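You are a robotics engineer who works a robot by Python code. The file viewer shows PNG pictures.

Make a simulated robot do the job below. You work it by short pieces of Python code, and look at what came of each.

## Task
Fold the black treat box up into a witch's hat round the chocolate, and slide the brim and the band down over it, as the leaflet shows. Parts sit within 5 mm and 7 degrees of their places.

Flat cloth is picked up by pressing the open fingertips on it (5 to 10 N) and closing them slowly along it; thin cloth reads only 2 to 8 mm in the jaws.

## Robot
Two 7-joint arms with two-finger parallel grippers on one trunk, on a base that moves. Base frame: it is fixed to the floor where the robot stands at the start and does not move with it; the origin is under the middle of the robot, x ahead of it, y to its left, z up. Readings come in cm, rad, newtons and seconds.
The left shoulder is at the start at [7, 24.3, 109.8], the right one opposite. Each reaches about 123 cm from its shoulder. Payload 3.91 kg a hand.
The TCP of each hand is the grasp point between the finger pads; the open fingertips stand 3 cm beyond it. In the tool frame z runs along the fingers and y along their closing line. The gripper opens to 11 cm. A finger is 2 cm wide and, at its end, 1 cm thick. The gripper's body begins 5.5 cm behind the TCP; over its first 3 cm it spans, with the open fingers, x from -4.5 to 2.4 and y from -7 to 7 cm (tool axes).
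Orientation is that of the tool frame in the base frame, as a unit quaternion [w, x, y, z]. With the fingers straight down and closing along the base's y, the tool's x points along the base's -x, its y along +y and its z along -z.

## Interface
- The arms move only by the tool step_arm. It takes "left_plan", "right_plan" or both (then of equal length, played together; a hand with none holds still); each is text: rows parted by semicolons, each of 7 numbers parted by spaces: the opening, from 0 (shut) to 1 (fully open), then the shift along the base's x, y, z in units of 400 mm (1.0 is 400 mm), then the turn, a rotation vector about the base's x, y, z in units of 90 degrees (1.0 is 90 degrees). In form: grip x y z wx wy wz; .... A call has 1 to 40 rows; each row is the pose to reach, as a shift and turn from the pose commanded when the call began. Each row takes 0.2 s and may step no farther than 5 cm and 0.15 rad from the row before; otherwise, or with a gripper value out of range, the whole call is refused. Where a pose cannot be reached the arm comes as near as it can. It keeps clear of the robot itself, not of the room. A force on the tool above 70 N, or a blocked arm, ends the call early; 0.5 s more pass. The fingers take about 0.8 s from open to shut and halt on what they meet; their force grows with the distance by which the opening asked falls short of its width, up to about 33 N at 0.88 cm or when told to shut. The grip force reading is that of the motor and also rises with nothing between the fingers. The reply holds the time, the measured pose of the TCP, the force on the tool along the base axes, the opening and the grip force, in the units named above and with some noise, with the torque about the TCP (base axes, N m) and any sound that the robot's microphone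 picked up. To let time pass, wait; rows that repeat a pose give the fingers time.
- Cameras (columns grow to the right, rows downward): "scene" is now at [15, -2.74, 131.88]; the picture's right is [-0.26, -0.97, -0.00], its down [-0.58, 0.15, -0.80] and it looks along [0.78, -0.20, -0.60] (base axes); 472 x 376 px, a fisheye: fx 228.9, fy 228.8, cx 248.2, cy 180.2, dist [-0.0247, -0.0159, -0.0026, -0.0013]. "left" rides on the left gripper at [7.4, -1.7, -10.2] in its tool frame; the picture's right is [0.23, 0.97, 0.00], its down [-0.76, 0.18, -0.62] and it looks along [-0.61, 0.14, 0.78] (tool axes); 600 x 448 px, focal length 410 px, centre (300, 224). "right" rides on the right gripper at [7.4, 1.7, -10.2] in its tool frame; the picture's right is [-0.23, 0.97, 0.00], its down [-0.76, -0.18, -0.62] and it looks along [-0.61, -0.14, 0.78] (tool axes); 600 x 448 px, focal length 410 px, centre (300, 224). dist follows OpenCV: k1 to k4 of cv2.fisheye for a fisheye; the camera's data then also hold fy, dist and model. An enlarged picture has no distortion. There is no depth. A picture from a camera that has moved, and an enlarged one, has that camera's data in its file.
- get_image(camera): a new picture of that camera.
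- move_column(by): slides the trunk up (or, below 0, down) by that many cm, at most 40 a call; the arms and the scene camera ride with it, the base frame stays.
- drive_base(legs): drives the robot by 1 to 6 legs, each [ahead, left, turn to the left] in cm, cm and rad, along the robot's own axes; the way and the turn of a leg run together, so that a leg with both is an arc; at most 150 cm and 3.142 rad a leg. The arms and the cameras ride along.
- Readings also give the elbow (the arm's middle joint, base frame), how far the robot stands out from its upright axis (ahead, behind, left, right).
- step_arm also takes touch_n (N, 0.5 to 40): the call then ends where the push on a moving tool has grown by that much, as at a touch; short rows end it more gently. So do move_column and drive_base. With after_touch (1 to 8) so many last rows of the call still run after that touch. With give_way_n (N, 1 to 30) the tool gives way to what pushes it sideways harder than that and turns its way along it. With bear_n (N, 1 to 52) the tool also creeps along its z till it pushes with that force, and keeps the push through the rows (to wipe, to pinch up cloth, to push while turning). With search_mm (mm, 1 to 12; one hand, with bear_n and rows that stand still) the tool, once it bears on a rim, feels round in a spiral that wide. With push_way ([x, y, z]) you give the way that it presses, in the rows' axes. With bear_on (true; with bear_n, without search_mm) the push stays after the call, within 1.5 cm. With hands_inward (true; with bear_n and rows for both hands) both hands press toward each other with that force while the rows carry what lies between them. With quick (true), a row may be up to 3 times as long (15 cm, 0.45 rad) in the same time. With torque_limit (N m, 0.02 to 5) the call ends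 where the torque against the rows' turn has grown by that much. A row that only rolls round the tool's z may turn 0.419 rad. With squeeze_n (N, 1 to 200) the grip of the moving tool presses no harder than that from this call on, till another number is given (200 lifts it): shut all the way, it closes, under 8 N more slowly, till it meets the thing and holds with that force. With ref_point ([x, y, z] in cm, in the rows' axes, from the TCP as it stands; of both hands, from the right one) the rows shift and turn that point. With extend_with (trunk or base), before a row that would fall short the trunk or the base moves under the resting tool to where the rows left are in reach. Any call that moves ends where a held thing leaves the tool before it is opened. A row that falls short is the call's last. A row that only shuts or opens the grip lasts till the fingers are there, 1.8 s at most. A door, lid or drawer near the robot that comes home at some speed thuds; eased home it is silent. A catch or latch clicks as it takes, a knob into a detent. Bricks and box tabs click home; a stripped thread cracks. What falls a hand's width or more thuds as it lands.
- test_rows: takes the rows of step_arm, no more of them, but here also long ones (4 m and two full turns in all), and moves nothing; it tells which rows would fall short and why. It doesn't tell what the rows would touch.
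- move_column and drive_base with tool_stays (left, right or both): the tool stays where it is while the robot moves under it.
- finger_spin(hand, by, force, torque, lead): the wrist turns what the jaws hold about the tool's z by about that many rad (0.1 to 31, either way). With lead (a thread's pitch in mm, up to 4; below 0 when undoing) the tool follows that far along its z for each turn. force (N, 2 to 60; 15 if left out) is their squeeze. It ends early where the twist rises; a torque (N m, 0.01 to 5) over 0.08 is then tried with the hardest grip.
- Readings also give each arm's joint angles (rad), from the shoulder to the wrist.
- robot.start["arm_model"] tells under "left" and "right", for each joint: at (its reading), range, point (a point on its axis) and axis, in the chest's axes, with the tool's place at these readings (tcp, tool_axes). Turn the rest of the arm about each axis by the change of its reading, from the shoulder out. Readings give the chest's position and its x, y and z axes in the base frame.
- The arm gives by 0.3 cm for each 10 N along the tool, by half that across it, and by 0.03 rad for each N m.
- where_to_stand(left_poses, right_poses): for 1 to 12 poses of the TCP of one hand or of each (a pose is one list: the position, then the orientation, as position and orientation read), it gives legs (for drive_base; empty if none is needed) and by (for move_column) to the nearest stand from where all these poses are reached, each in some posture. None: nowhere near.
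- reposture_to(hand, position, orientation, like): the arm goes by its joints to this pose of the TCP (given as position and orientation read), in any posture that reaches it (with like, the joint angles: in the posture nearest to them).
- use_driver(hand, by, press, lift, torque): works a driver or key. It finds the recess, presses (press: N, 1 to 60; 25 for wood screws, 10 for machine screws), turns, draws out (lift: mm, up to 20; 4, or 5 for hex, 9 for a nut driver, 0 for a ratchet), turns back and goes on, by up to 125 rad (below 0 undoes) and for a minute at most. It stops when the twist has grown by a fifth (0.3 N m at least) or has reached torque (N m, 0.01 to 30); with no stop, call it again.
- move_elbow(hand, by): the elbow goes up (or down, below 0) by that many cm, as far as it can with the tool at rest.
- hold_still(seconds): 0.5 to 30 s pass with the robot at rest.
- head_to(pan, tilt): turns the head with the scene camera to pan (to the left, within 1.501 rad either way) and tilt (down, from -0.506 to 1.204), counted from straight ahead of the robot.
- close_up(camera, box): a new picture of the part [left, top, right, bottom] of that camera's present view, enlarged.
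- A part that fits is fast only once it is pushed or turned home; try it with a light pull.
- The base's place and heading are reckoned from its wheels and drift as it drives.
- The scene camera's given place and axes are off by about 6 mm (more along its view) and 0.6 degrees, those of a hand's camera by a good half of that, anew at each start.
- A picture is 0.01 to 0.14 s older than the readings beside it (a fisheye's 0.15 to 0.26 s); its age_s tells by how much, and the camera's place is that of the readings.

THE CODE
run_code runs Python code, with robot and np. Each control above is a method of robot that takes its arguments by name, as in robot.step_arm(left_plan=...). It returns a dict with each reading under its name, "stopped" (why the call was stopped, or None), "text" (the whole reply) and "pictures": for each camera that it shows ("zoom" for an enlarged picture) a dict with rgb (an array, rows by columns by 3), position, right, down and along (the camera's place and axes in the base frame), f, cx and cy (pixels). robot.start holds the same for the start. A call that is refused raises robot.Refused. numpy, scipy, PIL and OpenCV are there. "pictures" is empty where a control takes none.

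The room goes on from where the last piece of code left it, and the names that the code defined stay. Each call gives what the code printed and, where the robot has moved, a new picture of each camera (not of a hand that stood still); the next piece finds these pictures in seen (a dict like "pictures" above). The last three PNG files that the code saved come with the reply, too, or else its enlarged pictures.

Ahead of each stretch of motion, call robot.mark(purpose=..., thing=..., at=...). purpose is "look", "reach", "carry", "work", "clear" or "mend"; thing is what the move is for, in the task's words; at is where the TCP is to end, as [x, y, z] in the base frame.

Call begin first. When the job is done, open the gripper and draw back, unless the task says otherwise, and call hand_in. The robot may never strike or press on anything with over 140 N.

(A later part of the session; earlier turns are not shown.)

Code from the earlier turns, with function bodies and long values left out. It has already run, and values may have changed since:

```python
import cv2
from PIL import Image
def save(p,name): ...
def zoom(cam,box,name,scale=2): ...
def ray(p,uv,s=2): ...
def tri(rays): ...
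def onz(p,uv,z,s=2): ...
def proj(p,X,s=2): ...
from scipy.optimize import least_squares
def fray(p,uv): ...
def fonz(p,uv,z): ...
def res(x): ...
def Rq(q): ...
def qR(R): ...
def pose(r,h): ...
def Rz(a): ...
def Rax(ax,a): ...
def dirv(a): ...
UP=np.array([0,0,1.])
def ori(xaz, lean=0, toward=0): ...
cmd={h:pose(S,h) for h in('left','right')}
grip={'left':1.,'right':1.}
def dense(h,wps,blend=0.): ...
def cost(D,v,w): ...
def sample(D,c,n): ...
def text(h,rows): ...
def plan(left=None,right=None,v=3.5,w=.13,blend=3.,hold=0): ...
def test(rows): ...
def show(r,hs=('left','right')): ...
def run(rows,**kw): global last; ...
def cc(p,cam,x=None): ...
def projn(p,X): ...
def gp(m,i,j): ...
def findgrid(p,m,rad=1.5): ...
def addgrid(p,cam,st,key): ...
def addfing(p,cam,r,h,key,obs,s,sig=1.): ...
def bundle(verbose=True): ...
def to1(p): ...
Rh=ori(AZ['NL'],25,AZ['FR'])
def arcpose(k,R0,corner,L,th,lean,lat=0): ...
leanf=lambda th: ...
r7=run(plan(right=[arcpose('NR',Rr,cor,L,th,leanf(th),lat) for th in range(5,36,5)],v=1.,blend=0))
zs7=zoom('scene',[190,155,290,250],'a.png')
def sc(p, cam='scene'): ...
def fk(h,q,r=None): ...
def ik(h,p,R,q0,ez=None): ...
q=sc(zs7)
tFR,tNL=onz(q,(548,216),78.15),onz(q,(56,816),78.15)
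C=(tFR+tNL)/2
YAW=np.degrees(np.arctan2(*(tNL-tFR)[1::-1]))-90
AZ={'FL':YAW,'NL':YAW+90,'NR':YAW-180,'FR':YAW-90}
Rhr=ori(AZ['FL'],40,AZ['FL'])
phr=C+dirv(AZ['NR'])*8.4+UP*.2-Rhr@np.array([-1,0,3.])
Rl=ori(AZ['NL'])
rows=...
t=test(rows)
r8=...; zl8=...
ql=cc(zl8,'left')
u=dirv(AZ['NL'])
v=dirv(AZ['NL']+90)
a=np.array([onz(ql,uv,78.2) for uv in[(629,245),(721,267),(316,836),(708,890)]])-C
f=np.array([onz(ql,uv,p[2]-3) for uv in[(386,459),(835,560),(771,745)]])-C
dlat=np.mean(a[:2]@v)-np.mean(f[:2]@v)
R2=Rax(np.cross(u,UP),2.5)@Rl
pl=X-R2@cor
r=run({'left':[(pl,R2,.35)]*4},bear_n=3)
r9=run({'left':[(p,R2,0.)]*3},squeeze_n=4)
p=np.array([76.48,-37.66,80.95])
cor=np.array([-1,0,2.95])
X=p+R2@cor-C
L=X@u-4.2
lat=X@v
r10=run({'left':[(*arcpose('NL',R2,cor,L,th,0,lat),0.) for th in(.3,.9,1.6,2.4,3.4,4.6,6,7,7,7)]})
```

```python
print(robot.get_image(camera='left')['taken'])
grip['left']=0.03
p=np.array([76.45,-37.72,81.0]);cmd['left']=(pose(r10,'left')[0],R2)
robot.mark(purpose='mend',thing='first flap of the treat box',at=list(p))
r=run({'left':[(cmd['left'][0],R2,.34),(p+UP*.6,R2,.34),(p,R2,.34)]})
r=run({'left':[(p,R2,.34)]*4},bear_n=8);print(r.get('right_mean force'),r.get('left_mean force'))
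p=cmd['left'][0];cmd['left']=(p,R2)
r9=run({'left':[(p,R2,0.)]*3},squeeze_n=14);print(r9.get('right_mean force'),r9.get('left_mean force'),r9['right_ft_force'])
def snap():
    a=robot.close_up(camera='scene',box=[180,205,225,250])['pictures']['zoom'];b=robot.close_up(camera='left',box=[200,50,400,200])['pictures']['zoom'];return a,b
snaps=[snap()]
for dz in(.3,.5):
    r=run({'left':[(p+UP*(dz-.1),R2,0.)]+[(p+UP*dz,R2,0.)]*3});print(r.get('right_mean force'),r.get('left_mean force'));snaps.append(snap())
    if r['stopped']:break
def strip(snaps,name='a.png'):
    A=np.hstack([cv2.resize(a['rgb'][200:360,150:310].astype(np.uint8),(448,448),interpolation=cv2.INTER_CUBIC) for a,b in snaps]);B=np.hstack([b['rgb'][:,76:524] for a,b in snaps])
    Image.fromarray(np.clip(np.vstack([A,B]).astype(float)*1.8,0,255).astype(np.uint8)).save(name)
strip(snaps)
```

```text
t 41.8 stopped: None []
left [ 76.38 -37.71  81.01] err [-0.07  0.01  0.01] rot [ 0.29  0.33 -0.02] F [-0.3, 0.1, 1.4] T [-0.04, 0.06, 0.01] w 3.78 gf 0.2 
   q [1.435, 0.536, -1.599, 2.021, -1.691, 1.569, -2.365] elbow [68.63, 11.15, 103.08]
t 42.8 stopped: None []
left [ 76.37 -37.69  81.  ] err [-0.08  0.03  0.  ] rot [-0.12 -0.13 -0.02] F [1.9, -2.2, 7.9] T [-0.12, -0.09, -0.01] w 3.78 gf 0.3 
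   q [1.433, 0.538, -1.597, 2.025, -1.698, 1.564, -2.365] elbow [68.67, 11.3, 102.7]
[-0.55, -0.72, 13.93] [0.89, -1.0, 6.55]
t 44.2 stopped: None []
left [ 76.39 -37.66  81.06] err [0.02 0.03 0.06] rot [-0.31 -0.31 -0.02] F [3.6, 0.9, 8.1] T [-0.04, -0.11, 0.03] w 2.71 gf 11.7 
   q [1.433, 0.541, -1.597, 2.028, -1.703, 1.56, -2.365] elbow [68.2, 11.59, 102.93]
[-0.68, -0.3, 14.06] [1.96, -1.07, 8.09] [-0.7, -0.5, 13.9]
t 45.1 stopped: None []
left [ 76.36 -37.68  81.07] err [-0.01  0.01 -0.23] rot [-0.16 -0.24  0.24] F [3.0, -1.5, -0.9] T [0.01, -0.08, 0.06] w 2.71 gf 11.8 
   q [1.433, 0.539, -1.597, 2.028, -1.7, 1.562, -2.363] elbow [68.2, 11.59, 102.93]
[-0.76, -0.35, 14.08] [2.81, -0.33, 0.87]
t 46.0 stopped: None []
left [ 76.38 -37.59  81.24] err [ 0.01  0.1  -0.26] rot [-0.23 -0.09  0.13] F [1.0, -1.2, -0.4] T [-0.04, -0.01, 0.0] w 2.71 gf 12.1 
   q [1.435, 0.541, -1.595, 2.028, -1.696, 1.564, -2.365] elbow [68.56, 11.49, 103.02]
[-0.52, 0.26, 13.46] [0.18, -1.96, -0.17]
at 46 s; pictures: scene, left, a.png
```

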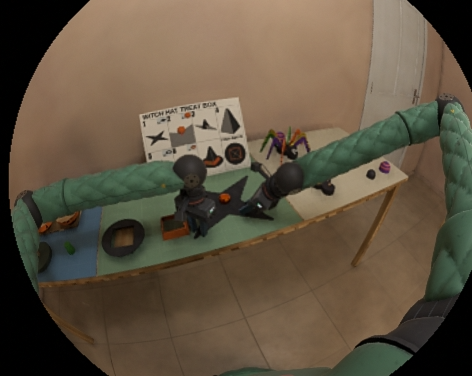

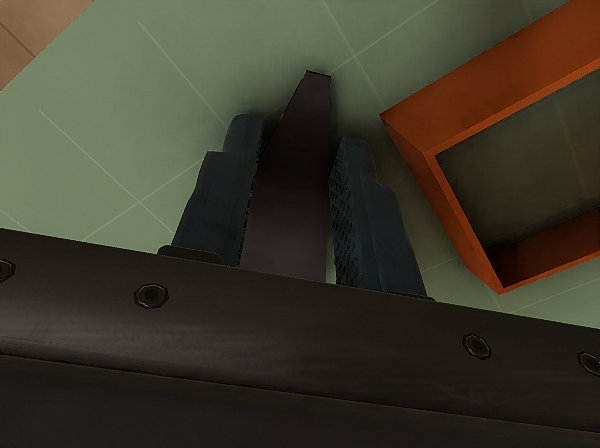

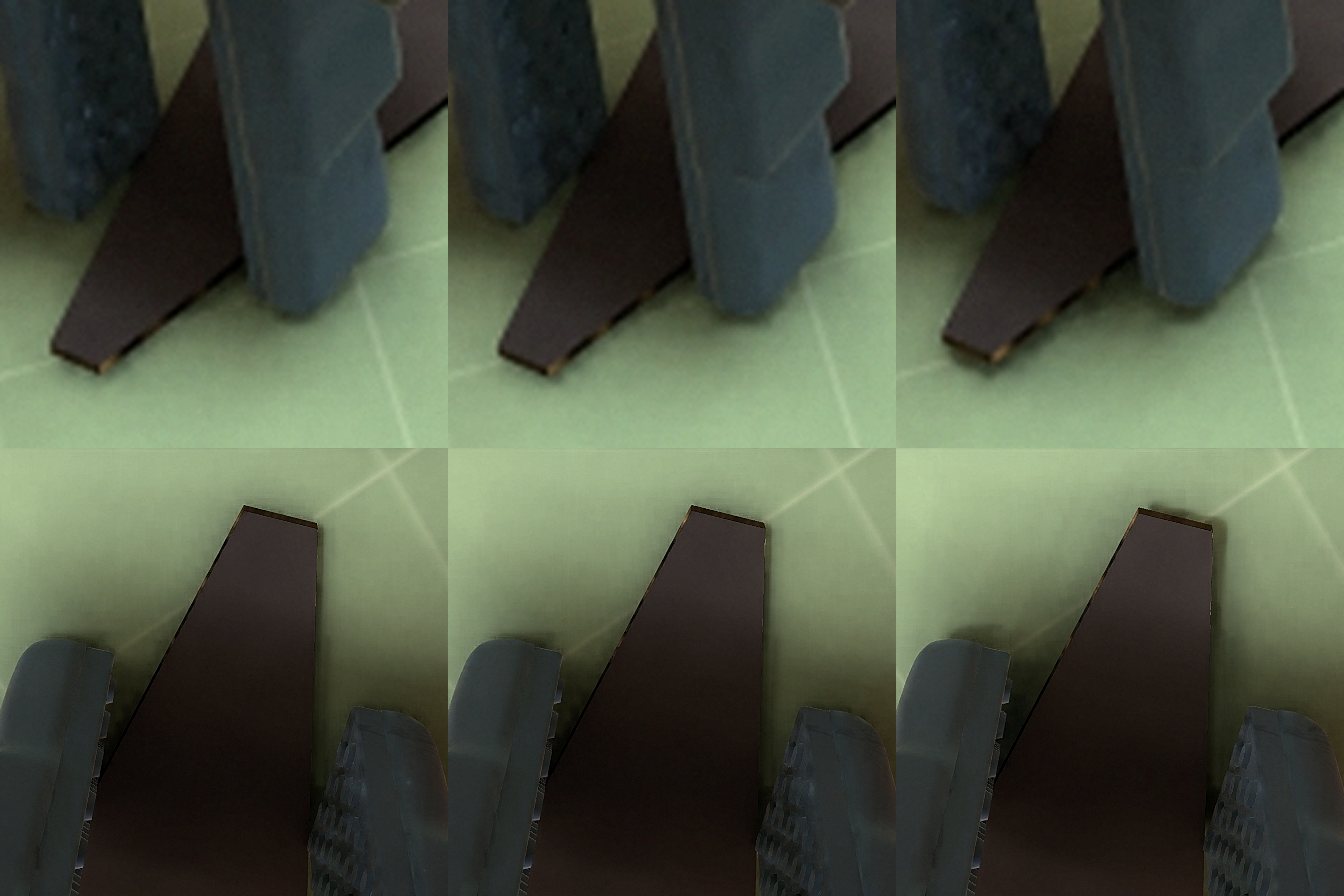

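```python
p=np.array([76.38,-37.62,81.24]);cor=np.array([-1,0,2.95])
X=p+R2@cor-C;L=X@u-4.2;lat=X@v;print(L,lat,X[2])
cmd['left']=(p,R2)
robot.mark(purpose='work',thing='first flap of the treat box',at=list(arcpose('NL',R2,cor,L,105,30,lat)[0]))
snaps=snaps[-1:]
for ths in((2.5,4,6,8,8,8),(10,13,16,19,20,20,20)):
    r=run({'left':[(*arcpose('NL',R2,cor,L,th,th-1.2,lat),0.) for th in ths]});print(r.get('right_mean force'),r.get('left_mean force'));snaps.append(snap())
    if r['stopped']:break
strip(snaps)
zs11=zoom('scene',[170,160,280,255],'b.png')
```

```text
10.084075213485896 -0.10025554829007544 0.24918835896818337
t 47.3 stopped: None []
left [ 76.71 -37.89  82.54] err [-0.01  0.02  0.01] rot [ 0.14  0.44 -0.01] F [-0.6, 1.8, 0.1] T [0.02, 0.08, -0.03] w 2.67 gf 12.5 
   q [1.457, 0.497, -1.595, 1.967, -1.583, 1.656, -2.381] elbow [69.55, 9.44, 103.87]
[-0.79, -0.65, 13.59] [-1.03, 1.45, 0.05]
t 48.9 stopped: None []
left [ 77.61 -38.55  84.68] err [0.02 0.11 0.07] rot [ 0.29  0.37 -0.27] F [-2.7, 3.9, 0.8] T [0.09, 0.09, -0.04] w 2.68 gf 11.7 
   q [1.538, 0.422, -1.662, 1.85, -1.386, 1.761, -2.412] elbow [71.53, 5.41, 107.47]
[2.04, 0.27, 14.01] [-2.72, 3.03, 1.23]
b.png 3.98 times; it has an f, cx and cy of its own (472, 472, 3)
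at 49 s; pictures: scene, left, a.png, b.png
```

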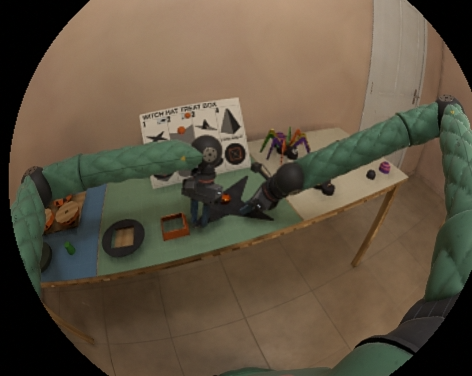

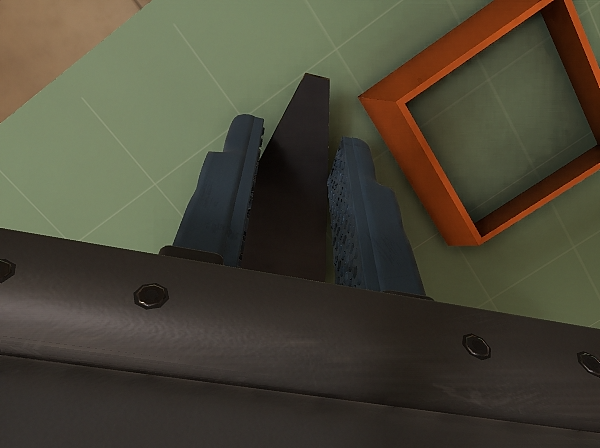

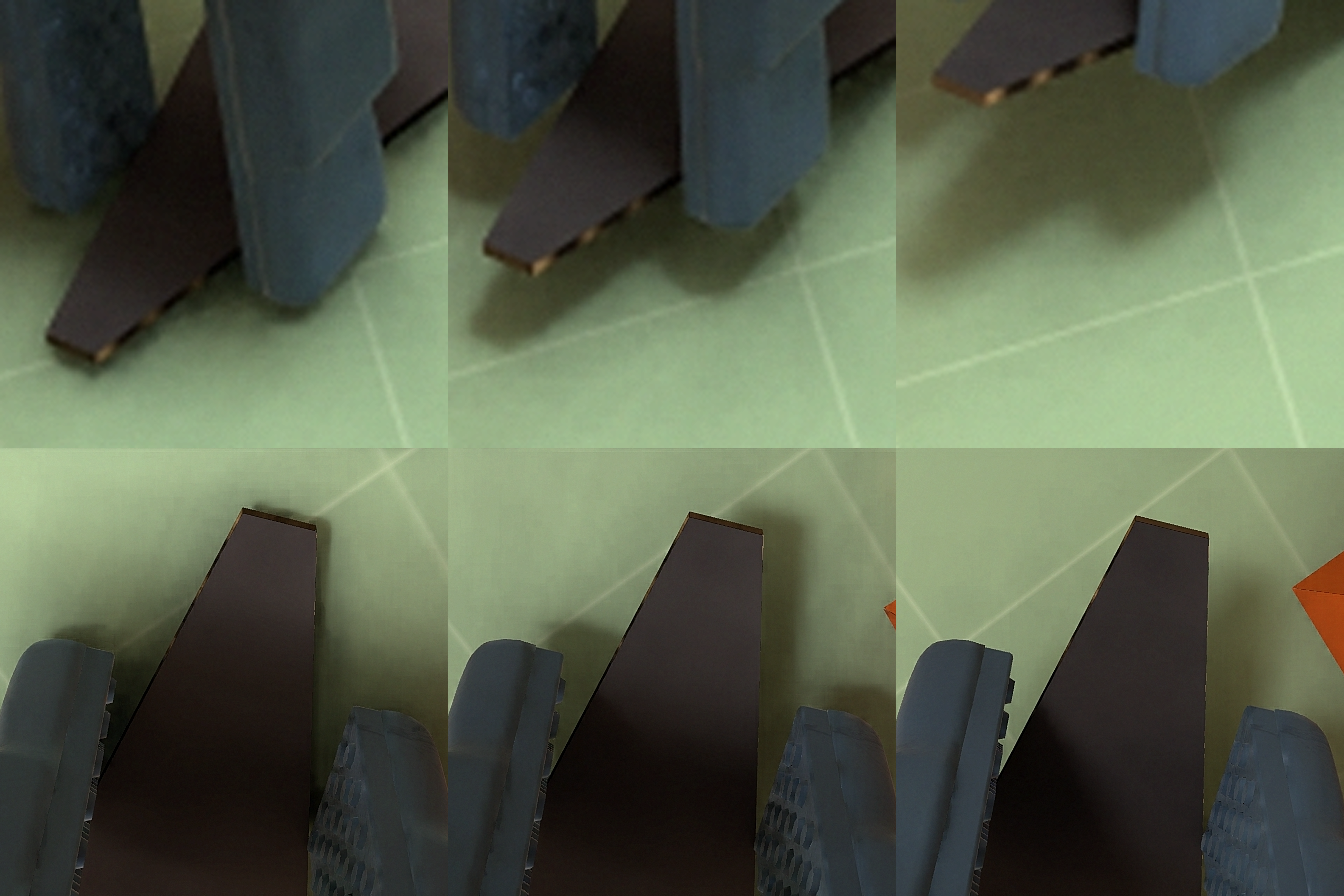

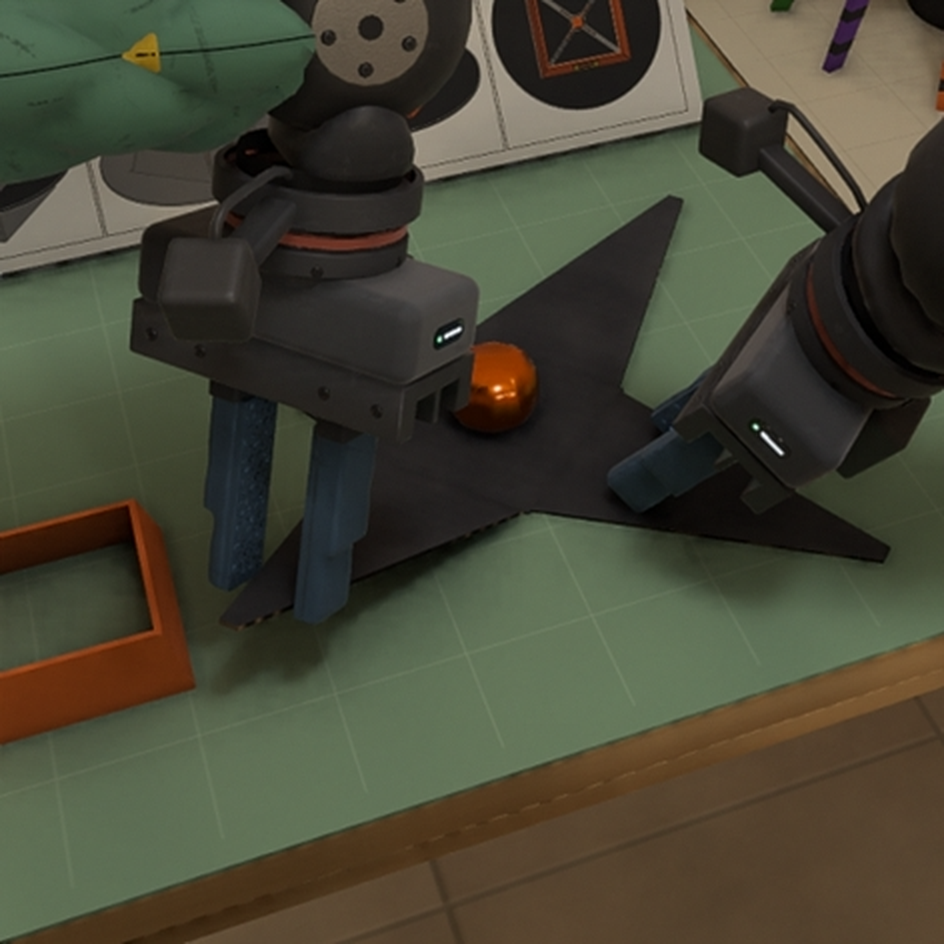

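```python
r=run({'right':[(cmd['right'][0],cmd['right'][1],.27)]*3},bear_n=6,bear_on=True,push_way=[0,0,-1])
leanf=lambda th:np.interp(th,[20,30,45,60,108],[18.8,27,35,40,48])
test(plan(left=[arcpose('NL',R2,cor,L+.05,th,leanf(th),lat) for th in range(24,109,4)],blend=0))
r=run(plan(left=[arcpose('NL',R2,cor,L+.05,th,leanf(th),lat) for th in range(24,65,4)],v=.9,blend=0,hold=2));print(r.get('right_mean force'),r.get('left_mean force'))
zs11=zoom('scene',[170,150,280,255],'a.png')
zl11=zoom('left',[200,80,400,230],'b.png')
```

```text
t 49.7 stopped: None []
right [ 81.71 -54.94  81.01] err [ 0.03 -0.04  0.02] rot [-0.02 -0.13 -0.15] F [1.3, -0.8, 6.2] T [0.03, -0.1, -0.09] w 3.02 gf 0.1 
   q [-1.133, 2.243, 0.733, 2.204, -2.246, 0.415, 0.838] elbow [54.36, -102.25, 122.6]
8 rows: every row is in reach
t 52.7 stopped: None []
left [ 82.17 -42.68  90.06] err [-0.07 -0.01  0.03] rot [ 0.27  0.61 -0.2 ] F [-1.6, 1.2, 3.8] T [0.11, 0.11, -0.02] w 2.56 gf 12.8 
   q [1.81, 0.173, -1.986, 1.531, -0.923, 1.874, -2.606] elbow [73.19, -7.41, 121.12]
[0.88, -0.75, 6.81] [-1.56, 2.26, 4.35]
a.png 3.98 times; it has an f, cx and cy of its own (472, 472, 3)
b.png 2.99 times; it has an f, cx and cy of its own (448, 600, 3)
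at 53 s; pictures: scene, left, a.png, b.png
```

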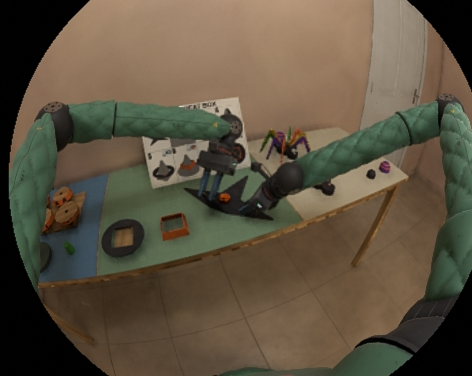

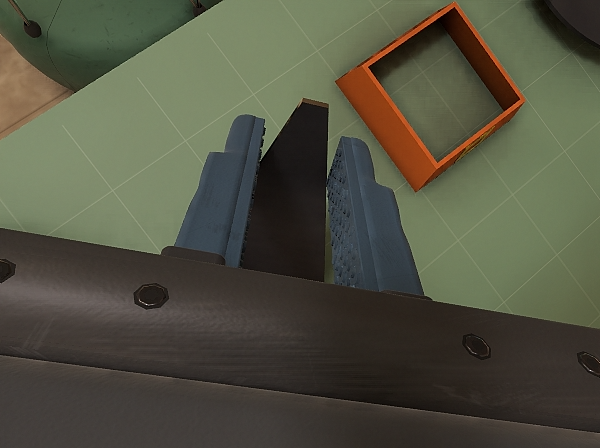

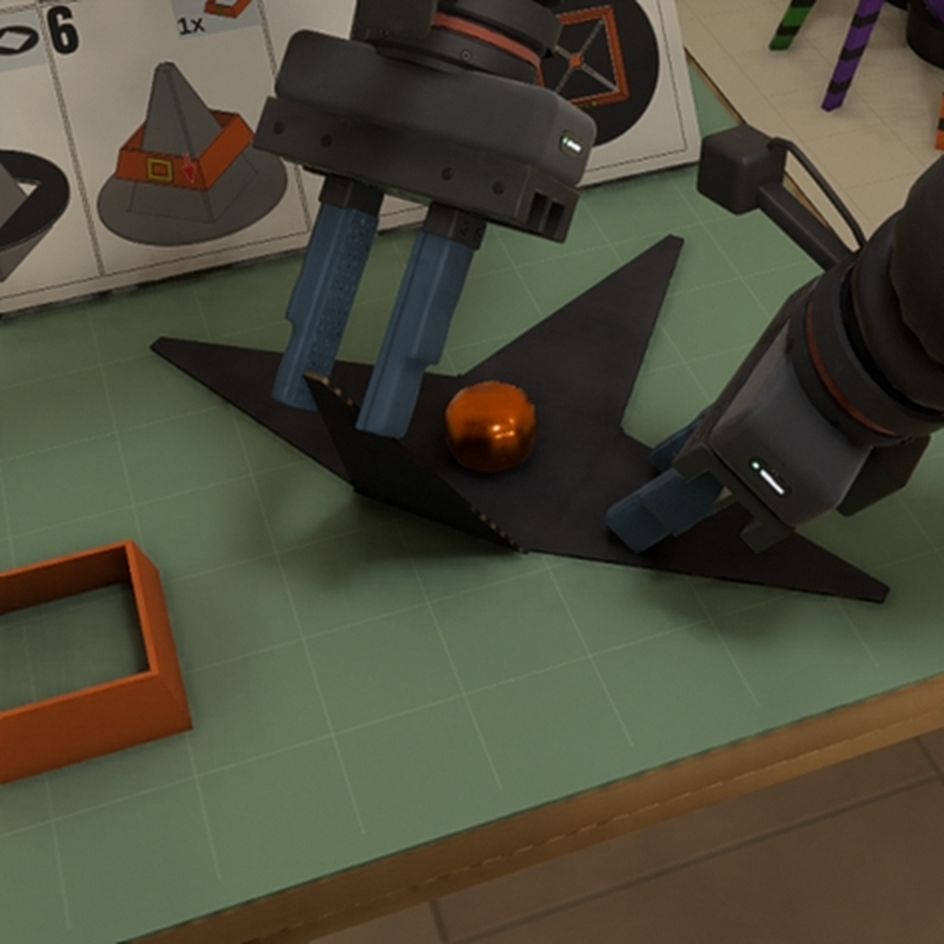

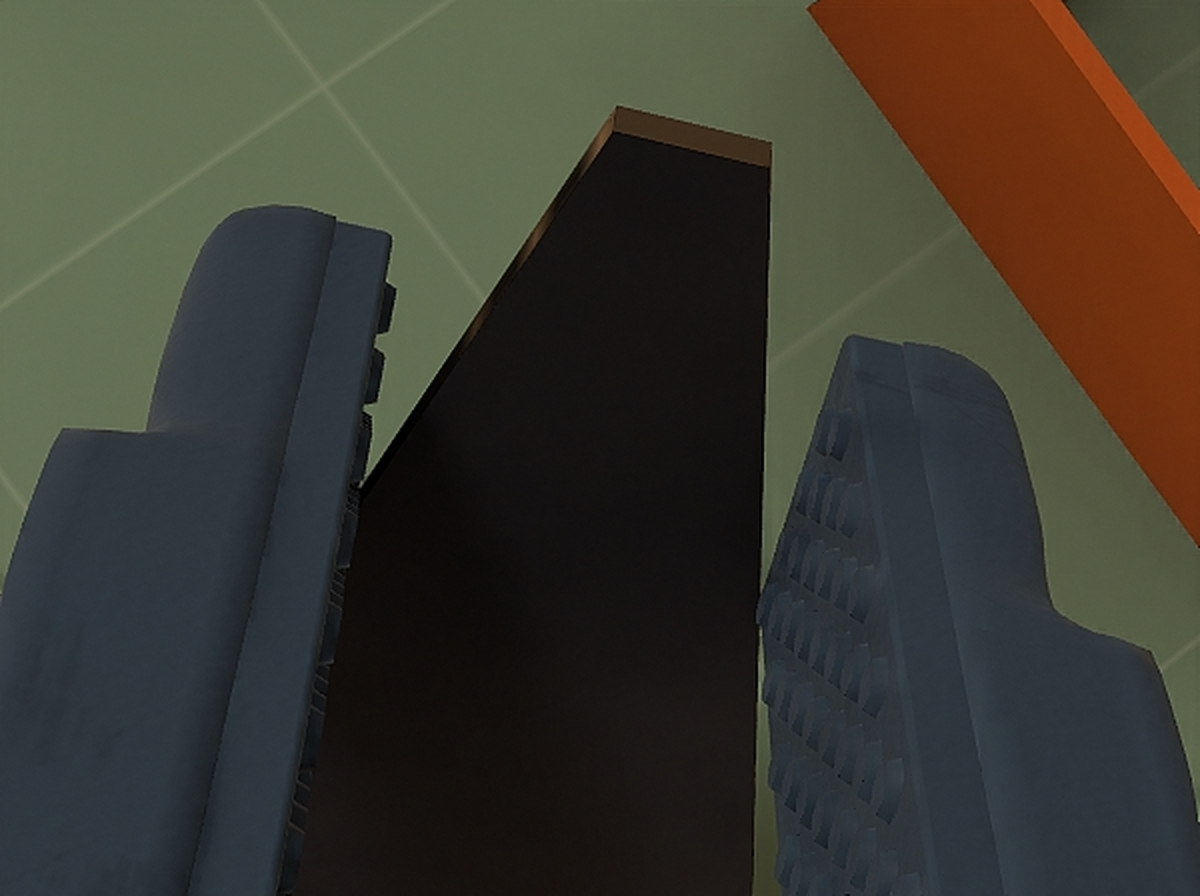

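```python
leanf=lambda th:np.interp(th,[64,108],[40.7,50])
r=run(plan(left=[arcpose('NL',R2,cor,L+.05,th,leanf(th),lat) for th in range(68,109,4)],v=1.2,blend=0,hold=2));print(r.get('right_mean force'),r.get('left_mean force'))
zs12=zoom('scene',[190,150,260,220],'a.png')
if not r['stopped']:
    robot.mark(purpose='clear',thing='first flap of the treat box',at=list(cmd['left'][0]))
    r13=run({'left':[(*cmd['left'],.36)]*2})
zs13=zoom('scene',[190,150,260,220],'b.png')
zl13=zoom('left',[150,40,450,264],'c.png')
```

```text
t 55.4 stopped: None []
left [ 88.54 -48.02  90.65] err [ 0.22 -0.12  0.28] rot [-0.23  0.22  0.18] F [-0.7, -3.6, 5.9] T [-0.01, 0.14, 0.06] w 2.52 gf 12.8 
   q [1.85, -0.056, -2.178, 1.199, -0.749, 1.997, -2.808] elbow [72.82, -19.16, 122.54]
[1.03, 0.3, 6.31] [-0.84, -3.42, 5.89]
a.png 6.52 times; it has an f, cx and cy of its own (472, 472, 3)
t 57.9 stopped: None []
left [ 88.19 -47.8   90.49] err [-0.13  0.1   0.12] rot [-0.18  0.37  0.16] F [-1.0, -0.5, -0.2] T [0.03, 0.0, 0.0] w 4.0 gf 0.1 
   q [1.85, -0.052, -2.175, 1.206, -0.749, 1.998, -2.805] elbow [72.98, -19.39, 122.69]
b.png 6.52 times; it has an f, cx and cy of its own (472, 472, 3)
c.png 2.00 times; it has an f, cx and cy of its own (448, 600, 3)
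at 58 s; pictures: scene, left, a.png, b.png, c.png
```

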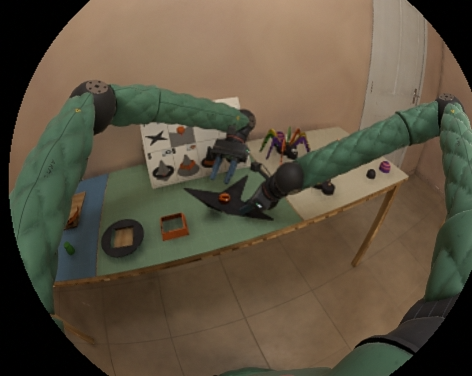

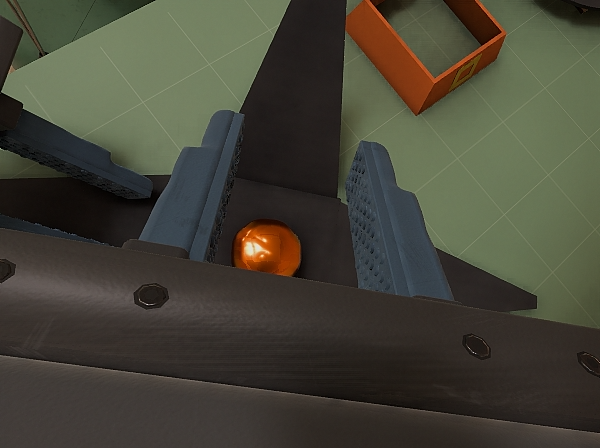

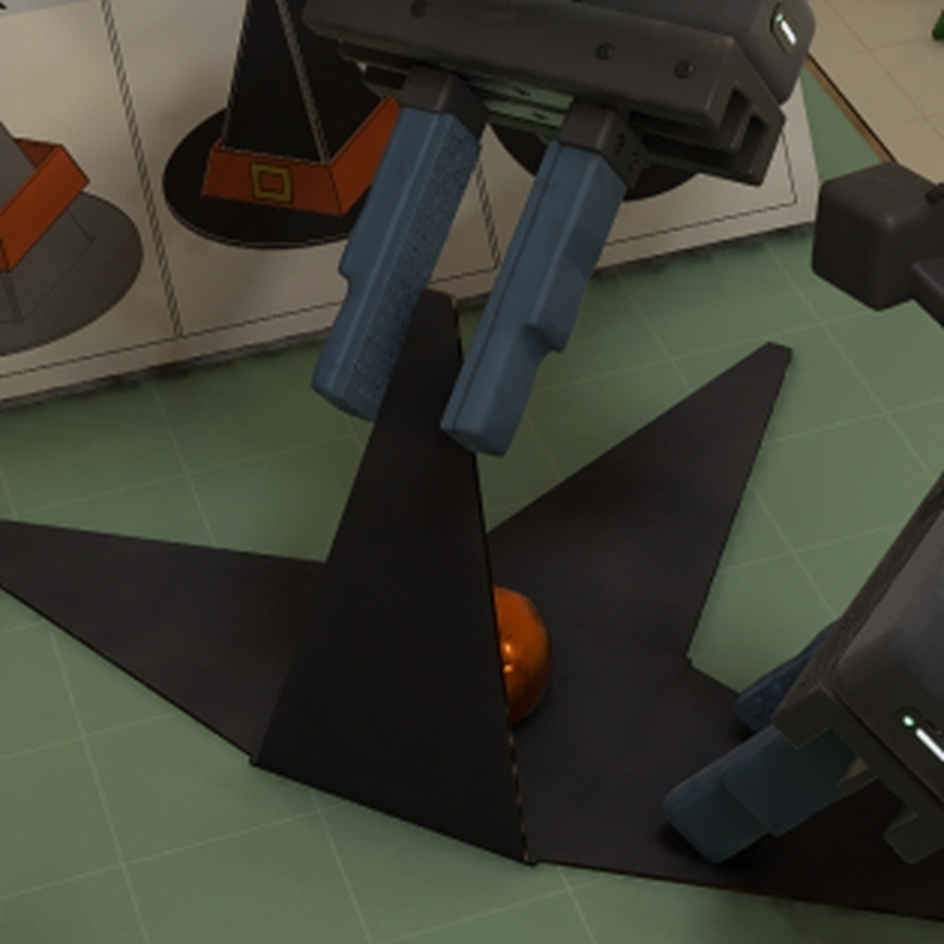

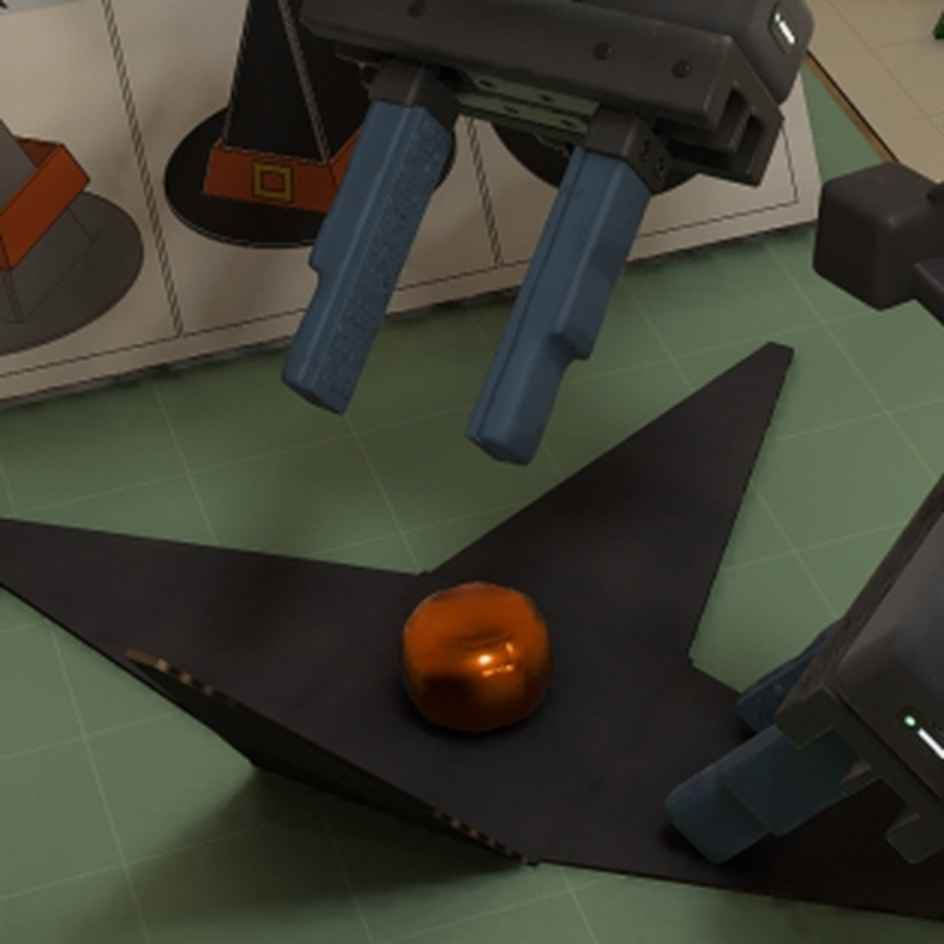

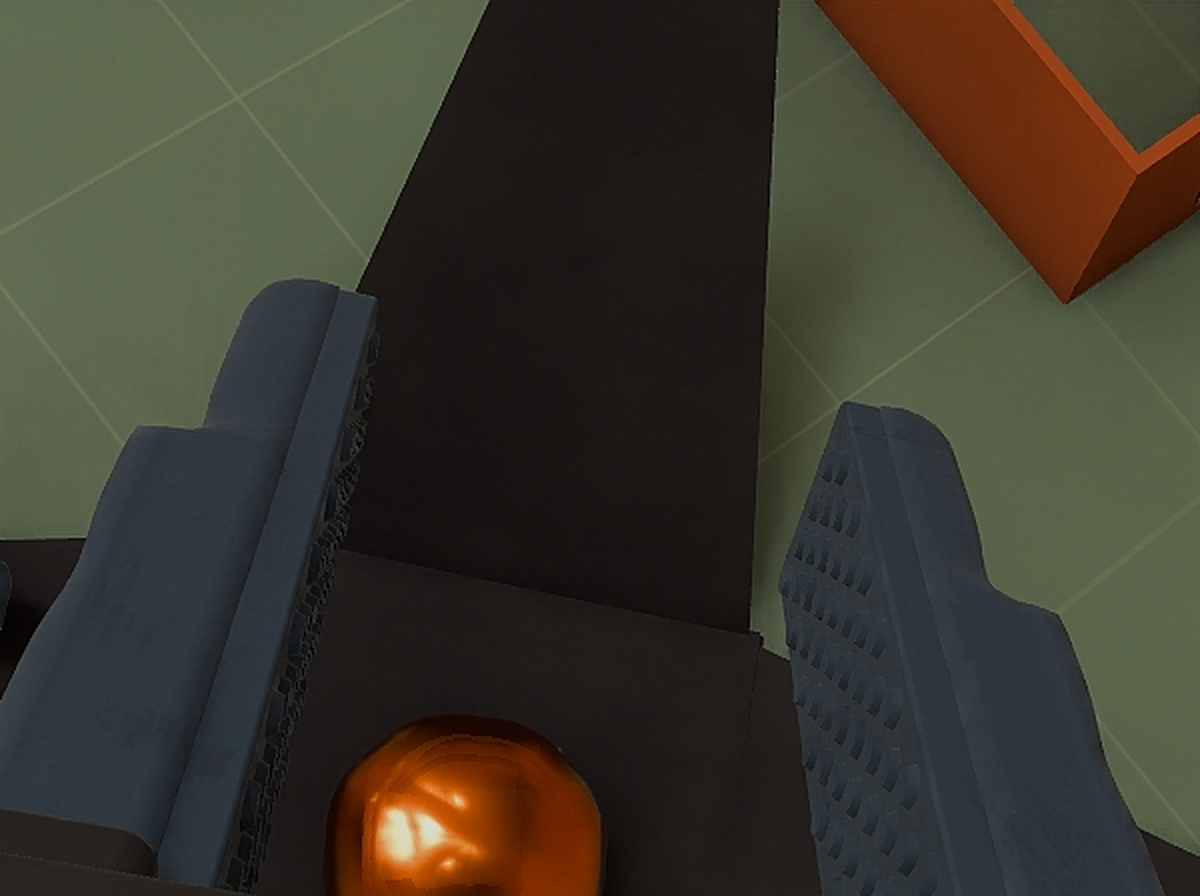

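```python
def flapang(q,uv,k):
    o,d=ray(q,uv);u=dirv(AZ[k])
    f=lambda t:np.cross(C+u*4.2+UP*.15+14*(u*np.cos(t[0])+UP*np.sin(t[0]))-o,d)
    s=min((least_squares(f,[t0]) for t0 in(.3,1.2,2.)),key=lambda s:s.cost);return round(float(np.degrees(s.x[0])),1),round(float(np.linalg.norm(s.fun)),2)
print(flapang(sc(zs12),(438,293),'NL'),flapang(sc(zs13),(145,659),'NL'))
r=robot.hold_still(seconds=2);last=r
zs14=zoom('scene',[190,150,260,220],'b.png')
print(r['text'])
```

```text
(108.2, 0.06) (55.6, 0.01)
b.png 6.52 times; it has an f, cx and cy of its own (472, 472, 3)
t: 59.9
left_position: [88.22, -47.78, 90.45]
left_orientation: [-0.417, 0.312, 0.84, 0.152]
left_ft_force: [0.2, 0.2, 0.5]
left_mean force: [0.1, -0.12, -0.07]
left_torque: [0.02, 0.02, 0.03]
left_gripper_width: 4.0
left_grip_force: 0.0
left_joint angles: [1.85, -0.052, -2.175, 1.206, -0.749, 1.998, -2.805]
left_elbow: [72.86, -19.24, 122.63]
right_position: [81.71, -54.92, 81.01]
right_orientation: [-0.144, 0.853, 0.391, 0.314]
right_ft_force: [1.4, 0.9, 5.8]
right_mean force: [0.91, -0.2, 6.52]
right_still pressing with: 6
right_torque: [0.05, -0.1, -0.01]
right_gripper_width: 3.02
right_grip_force: 0.1
right_joint angles: [-1.129, 2.244, 0.733, 2.206, -2.244, 0.419, 0.84]
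right_elbow: [54.34, -102.47, 122.53]
trunk travel left (down, up): [-54.2, 39.8]
robot x, y, heading: [13.76, -37.7, 0.001]
stands out: [93.1, 27.0, 31.4, 75.0]
chest position: [14.92, -37.92, 109.59]
chest axes: [[0.9999, 0.0027, -0.0099], [-0.0026, 1.0, 0.0037], [0.0099, -0.0037, 0.9999]]
head pan, tilt: [-0.258, 0.632]
at 60 s; pictures: scene, b.png
```

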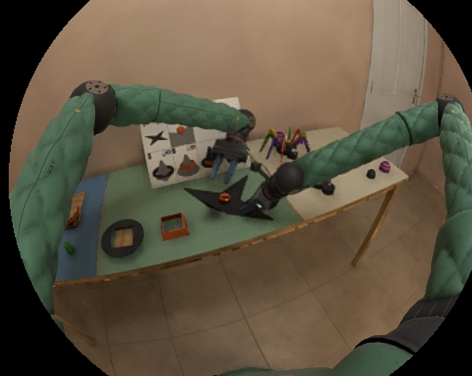

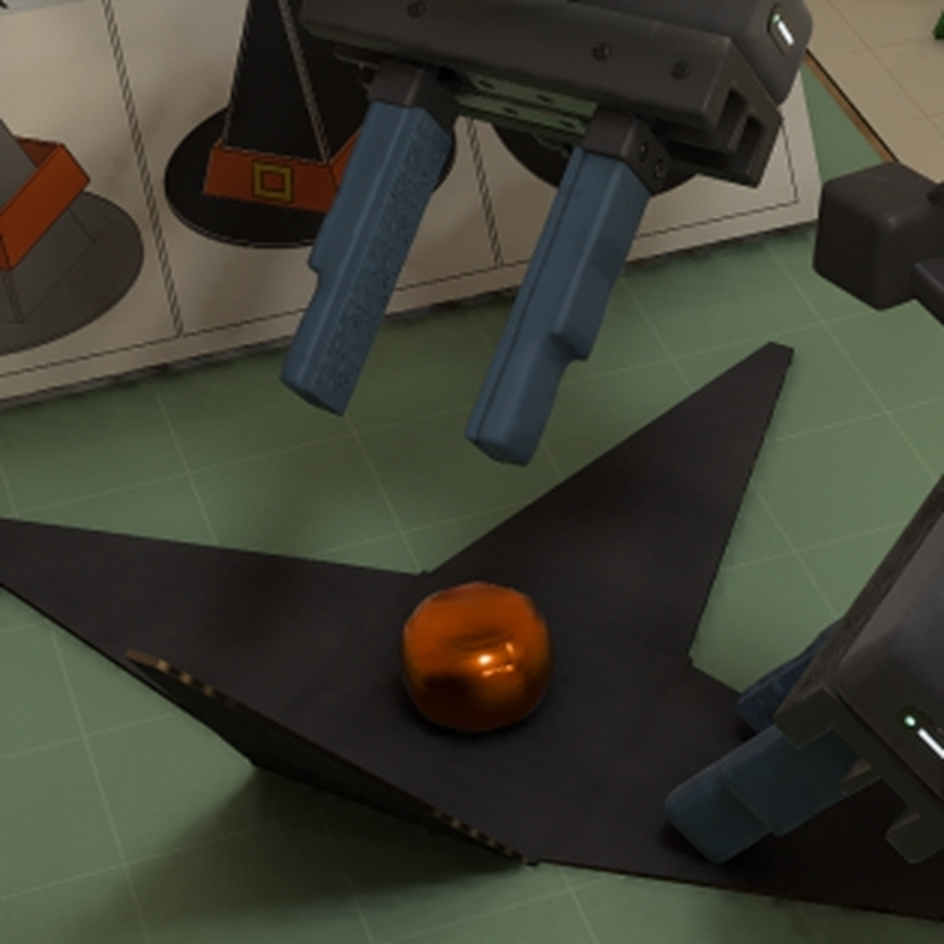

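```python
q=sc(zs14);a=[onz(q,uv,78.2) for uv in[(427,572),(694,661),(533,861),(783,345)]];print(a)
C=(a[0]+a[2])/2;C[2]=78;YAW=np.degrees(np.arctan2(*(a[3]-C)[1::-1]))+90
AZ={'FL':YAW,'NL':YAW+90,'NR':YAW-180,'FR':YAW-90};print(C,YAW,np.linalg.norm(a[3]-C))
print('choc',onz(q,(477,656),79.75)-C)
def sync(h): cmd[h]=(pose(last,h)[0],cmd[h][1])
def pinchpose(k,xaz,Lp):
    u=dirv(AZ[k]);R=Rax(np.cross(u,UP),2.5)@ori(xaz);cor=np.array([-np.sign(R[:,0]@u),0,3.])
    return C+u*(4.2+Lp)-R@cor,R,cor
def pinch(k,pl,R,g,h='left'):
    sync(h)
    run({h:[((cmd[h][0]+pl)/2,R,g),(pl+UP*.1,R,g),(pl,R,g)]})
    r=run({h:[(pl,R,g)]*4},bear_n=8);print(r.get(h+'_mean force'))
    p=cmd[h][0];cmd[h]=(p,R)
    r=run({h:[(p,R,0.)]*2},squeeze_n=14)
    cmd[h]=(pose(r,h)[0]-UP*.27,R);return r
pl,R2,cor=pinchpose('FR',AZ['NL'],10.5)
rows=plan(left=[(pl+UP*1.5,R2,.34)]);t=test(rows)
robot.mark(purpose='reach',thing='second flap of the treat box',at=list(pl))
r=run(rows)
zl15=zoom('left',[150,0,450,224],'a.png')
ql=cc(zl15,'left');u=dirv(AZ['FR']);v=dirv(AZ['FR']+90)
print([proj(ql,C+u*18.2+v*s+UP*.2) for s in(.39,-.39)])
```

```text
[array([ 93.67, -47.35,  78.2 ]), array([ 88.07, -53.61,  78.2 ]), array([ 81.93, -48.  ,  78.2 ]), array([101.43, -59.69,  78.2 ])]
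[ 87.8  -47.67  78.  ] 48.59903436904074 18.174197214557935
choc [ 0.28 -0.16  1.75]
10 rows: every row is in reach
t 62.2 stopped: None []
left [ 99.55 -57.96  82.55] err [0.07 0.01 0.01] rot [ 0.13  0.12 -0.07] F [0.2, 0.3, 0.0] T [0.02, 0.03, -0.02] w 3.72 gf 0.0 
   q [1.773, 0.003, -2.046, 1.236, -1.223, 1.162, -2.745] elbow [73.97, -16.41, 118.91]
a.png 2.00 times; it has an f, cx and cy of its own (448, 600, 3)
[array([597.24, 759.08]), array([526.28, 745.02])]
at 62 s; pictures: scene, left, a.png
```

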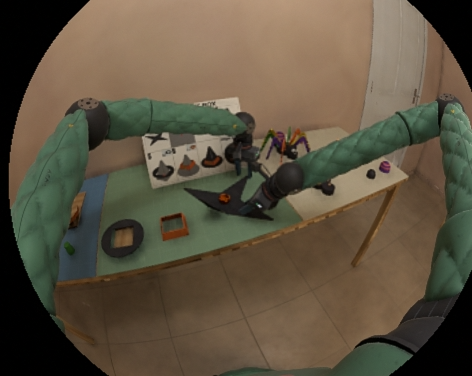

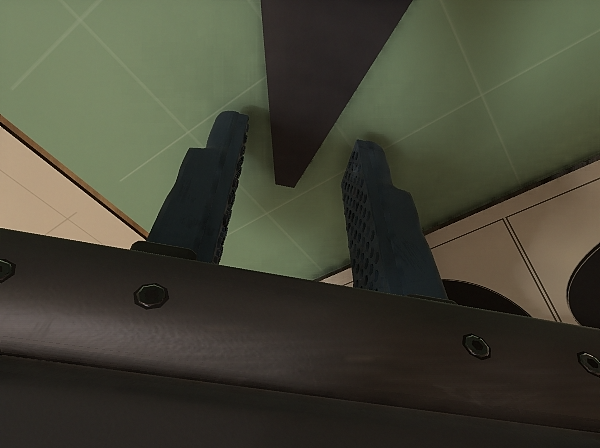

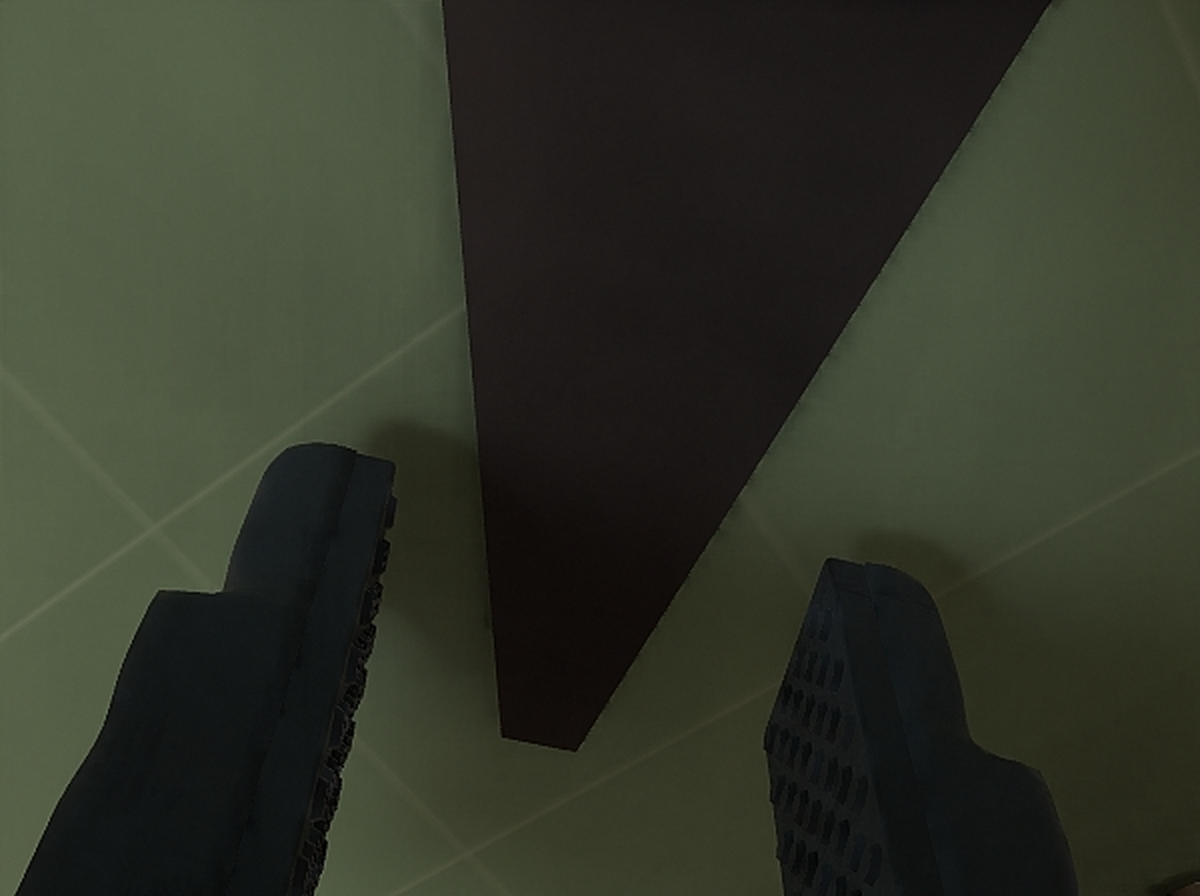

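```python
p,R=pose(last,'left')
a=np.array([onz(ql,uv,78.2) for uv in[(577,751),(501,737)]])-C
f=np.array([onz(ql,uv,(p+R@[1,0,3])[2]) for uv in[(395,462),(827,558)]])-C
print(a@u,a@v,f@u,f@v,(p+R@[1,0,3]-C)@u,(p+R@[1,0,3]-C)@v)
lat=np.mean(a@v)-np.mean(f@v)+(p+R@[1,0,3]-C)@v;print(lat)
r=pinch('FR',pl+v*lat,R2,.34)
cor[2]=2.95;X=pose(r,'left')[0]+R2@cor-C;L=X@u-4.2;lat=X@v;print(L,lat,X[2])
if abs(r['left_gripper_width']-2.5)<.35:
    robot.mark(purpose='work',thing='second flap of the treat box',at=list(arcpose('FR',R2,cor,L,122,38,lat)[0]))
    r=run({'left':[(*arcpose('FR',R2,cor,L+.06*min(1,th/15),th,th,lat),0.) for th in(0,1,2.5,4.5,7,10,14,18,22,26,29,30)]})
zs16=zoom('scene',[190,140,270,220],'a.png')
```

```text
[18.15 18.16] [ 0.16 -0.67] [14.62 14.63] [-2.2   1.68] 14.740172161775666 0.055453608917876984
0.05657166522440937
t 63.2 stopped: None []
left [ 99.46 -57.95  81.07] err [-0.05 -0.03  0.03] rot [ 0.28  0.19 -0.07] F [0.9, -0.3, 3.0] T [-0.01, 0.02, -0.01] w 3.69 gf 0.0 
   q [1.768, -0.005, -2.068, 1.23, -1.216, 1.141, -2.747] elbow [74.03, -16.78, 118.31]
t 64.2 stopped: None []
left [ 99.45 -57.97  81.06] err [-0.06 -0.05  0.02] rot [ 0.32  0.29 -0.07] F [-2.5, -0.1, 8.1] T [0.1, 0.06, 0.0] w 3.71 gf 0.2 
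   q [1.768, -0.007, -2.068, 1.229, -1.216, 1.143, -2.749] elbow [74.03, -16.78, 118.31]
[-0.56, 0.16, 7.25]
t 65.6 stopped: None []
left [ 99.45 -58.06  81.04] err [ 0.   -0.09 -0.02] rot [-0.01  0.05 -0.07] F [-1.1, -2.6, 8.9] T [-0.07, 0.09, 0.02] w 2.47 gf 11.0 
   q [1.766, -0.005, -2.068, 1.23, -1.22, 1.138, -2.747] elbow [74.14, -16.64, 118.57]
10.538637546617558 -0.08790557182543512 0.049188358968194734
t 68.1 stopped: stopped in row 10 (left hand): the held thing left the tool; the commanded pose is now the measured one []
left [ 97.88 -56.49  85.43] err [ 0.63 -0.37 -0.95] rot [4.13 4.62 0.04] F [0.7, 0.4, -0.9] T [0.01, -0.02, -0.04] w 0.27 gf 0.1 
   q [1.89, 0.133, -2.121, 1.552, -1.555, 0.717, -2.405] elbow [72.31, -9.24, 124.55]
a.png 5.70 times; it has an f, cx and cy of its own (472, 472, 3)
at 68 s; pictures: scene, left, a.png
```

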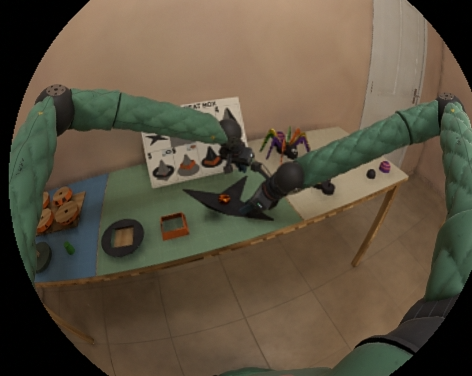

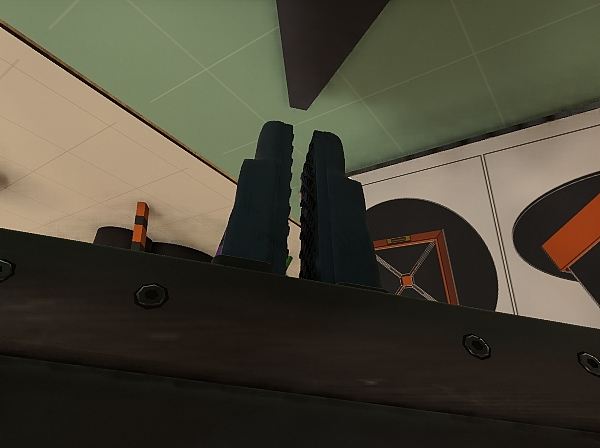

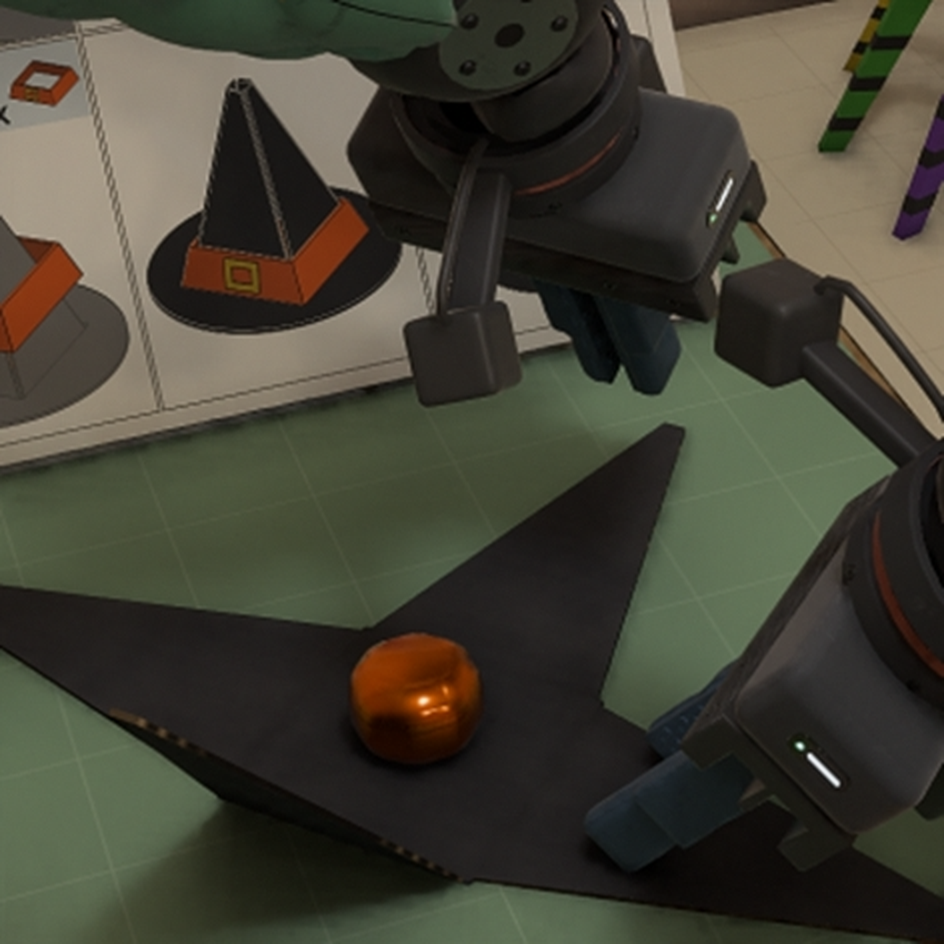

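```python
q=sc(zs16);a=[onz(q,uv,78.2) for uv in[(368,627),(605,706),(466,880),(676,425)]];print(a)
C0=C.copy();C=(a[0]+a[2])/2;C[2]=78;print(C-C0,(C-C0)@u,(C-C0)@v)
zs17=zoom('scene',[175,165,285,235],'a.png')
zl17=zoom('left',[220,30,380,150],'b.png')
print(last['text'])
zr17=robot.get_image(camera='right')['pictures']['right'];save(zr17,'c.png')
```

```text
[array([ 93.2 , -46.99,  78.2 ]), array([ 87.56, -53.33,  78.2 ]), array([ 81.48, -47.81,  78.2 ]), array([101.16, -59.21,  78.2 ])]
[-0.46  0.27  0.  ] -0.5206508350309464 -0.09836509882130393
a.png 4.08 times; it has an f, cx and cy of its own (472, 472, 3)
b.png 3.73 times; it has an f, cx and cy of its own (448, 600, 3)
t: 68.1
left_position: [97.88, -56.49, 85.43]
left_orientation: [0.213, 0.344, 0.911, -0.08]
left_ft_force: [0.7, 0.4, -0.9]
left_torque: [0.01, -0.02, -0.04]
left_gripper_width: 0.27
left_grip_force: 0.1
left_joint angles: [1.89, 0.133, -2.121, 1.552, -1.555, 0.717, -2.405]
left_elbow: [72.31, -9.24, 124.55]
right_position: [81.74, -54.9, 81.17]
right_orientation: [-0.145, 0.853, 0.392, 0.313]
right_ft_force: [-2.0, 0.8, 6.1]
right_still pressing with: 6
right_torque: [0.08, 0.01, 0.05]
right_gripper_width: 2.97
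right_grip_force: 0.0
right_joint angles: [-1.124, 2.246, 0.728, 2.206, -2.236, 0.412, 0.833]
right_elbow: [54.28, -102.55, 122.47]
left joints allow a turn about the tool's z of: [0.524, -5.76]
trunk travel left (down, up): [-54.1, 39.9]
robot x, y, heading: [13.76, -37.7, 0.003]
stands out: [87.6, 27.0, 36.6, 74.9]
chest position: [14.75, -37.88, 109.47]
chest axes: [[1.0, 0.0027, -0.0094], [-0.0027, 1.0, 0.0032], [0.0094, -0.0031, 1.0]]
head pan, tilt: [-0.258, 0.632]
stopped in row 10 (left hand): the held thing left the tool; the commanded pose is now the measured one
at 68 s; pictures: a.png, b.png, c.png
```

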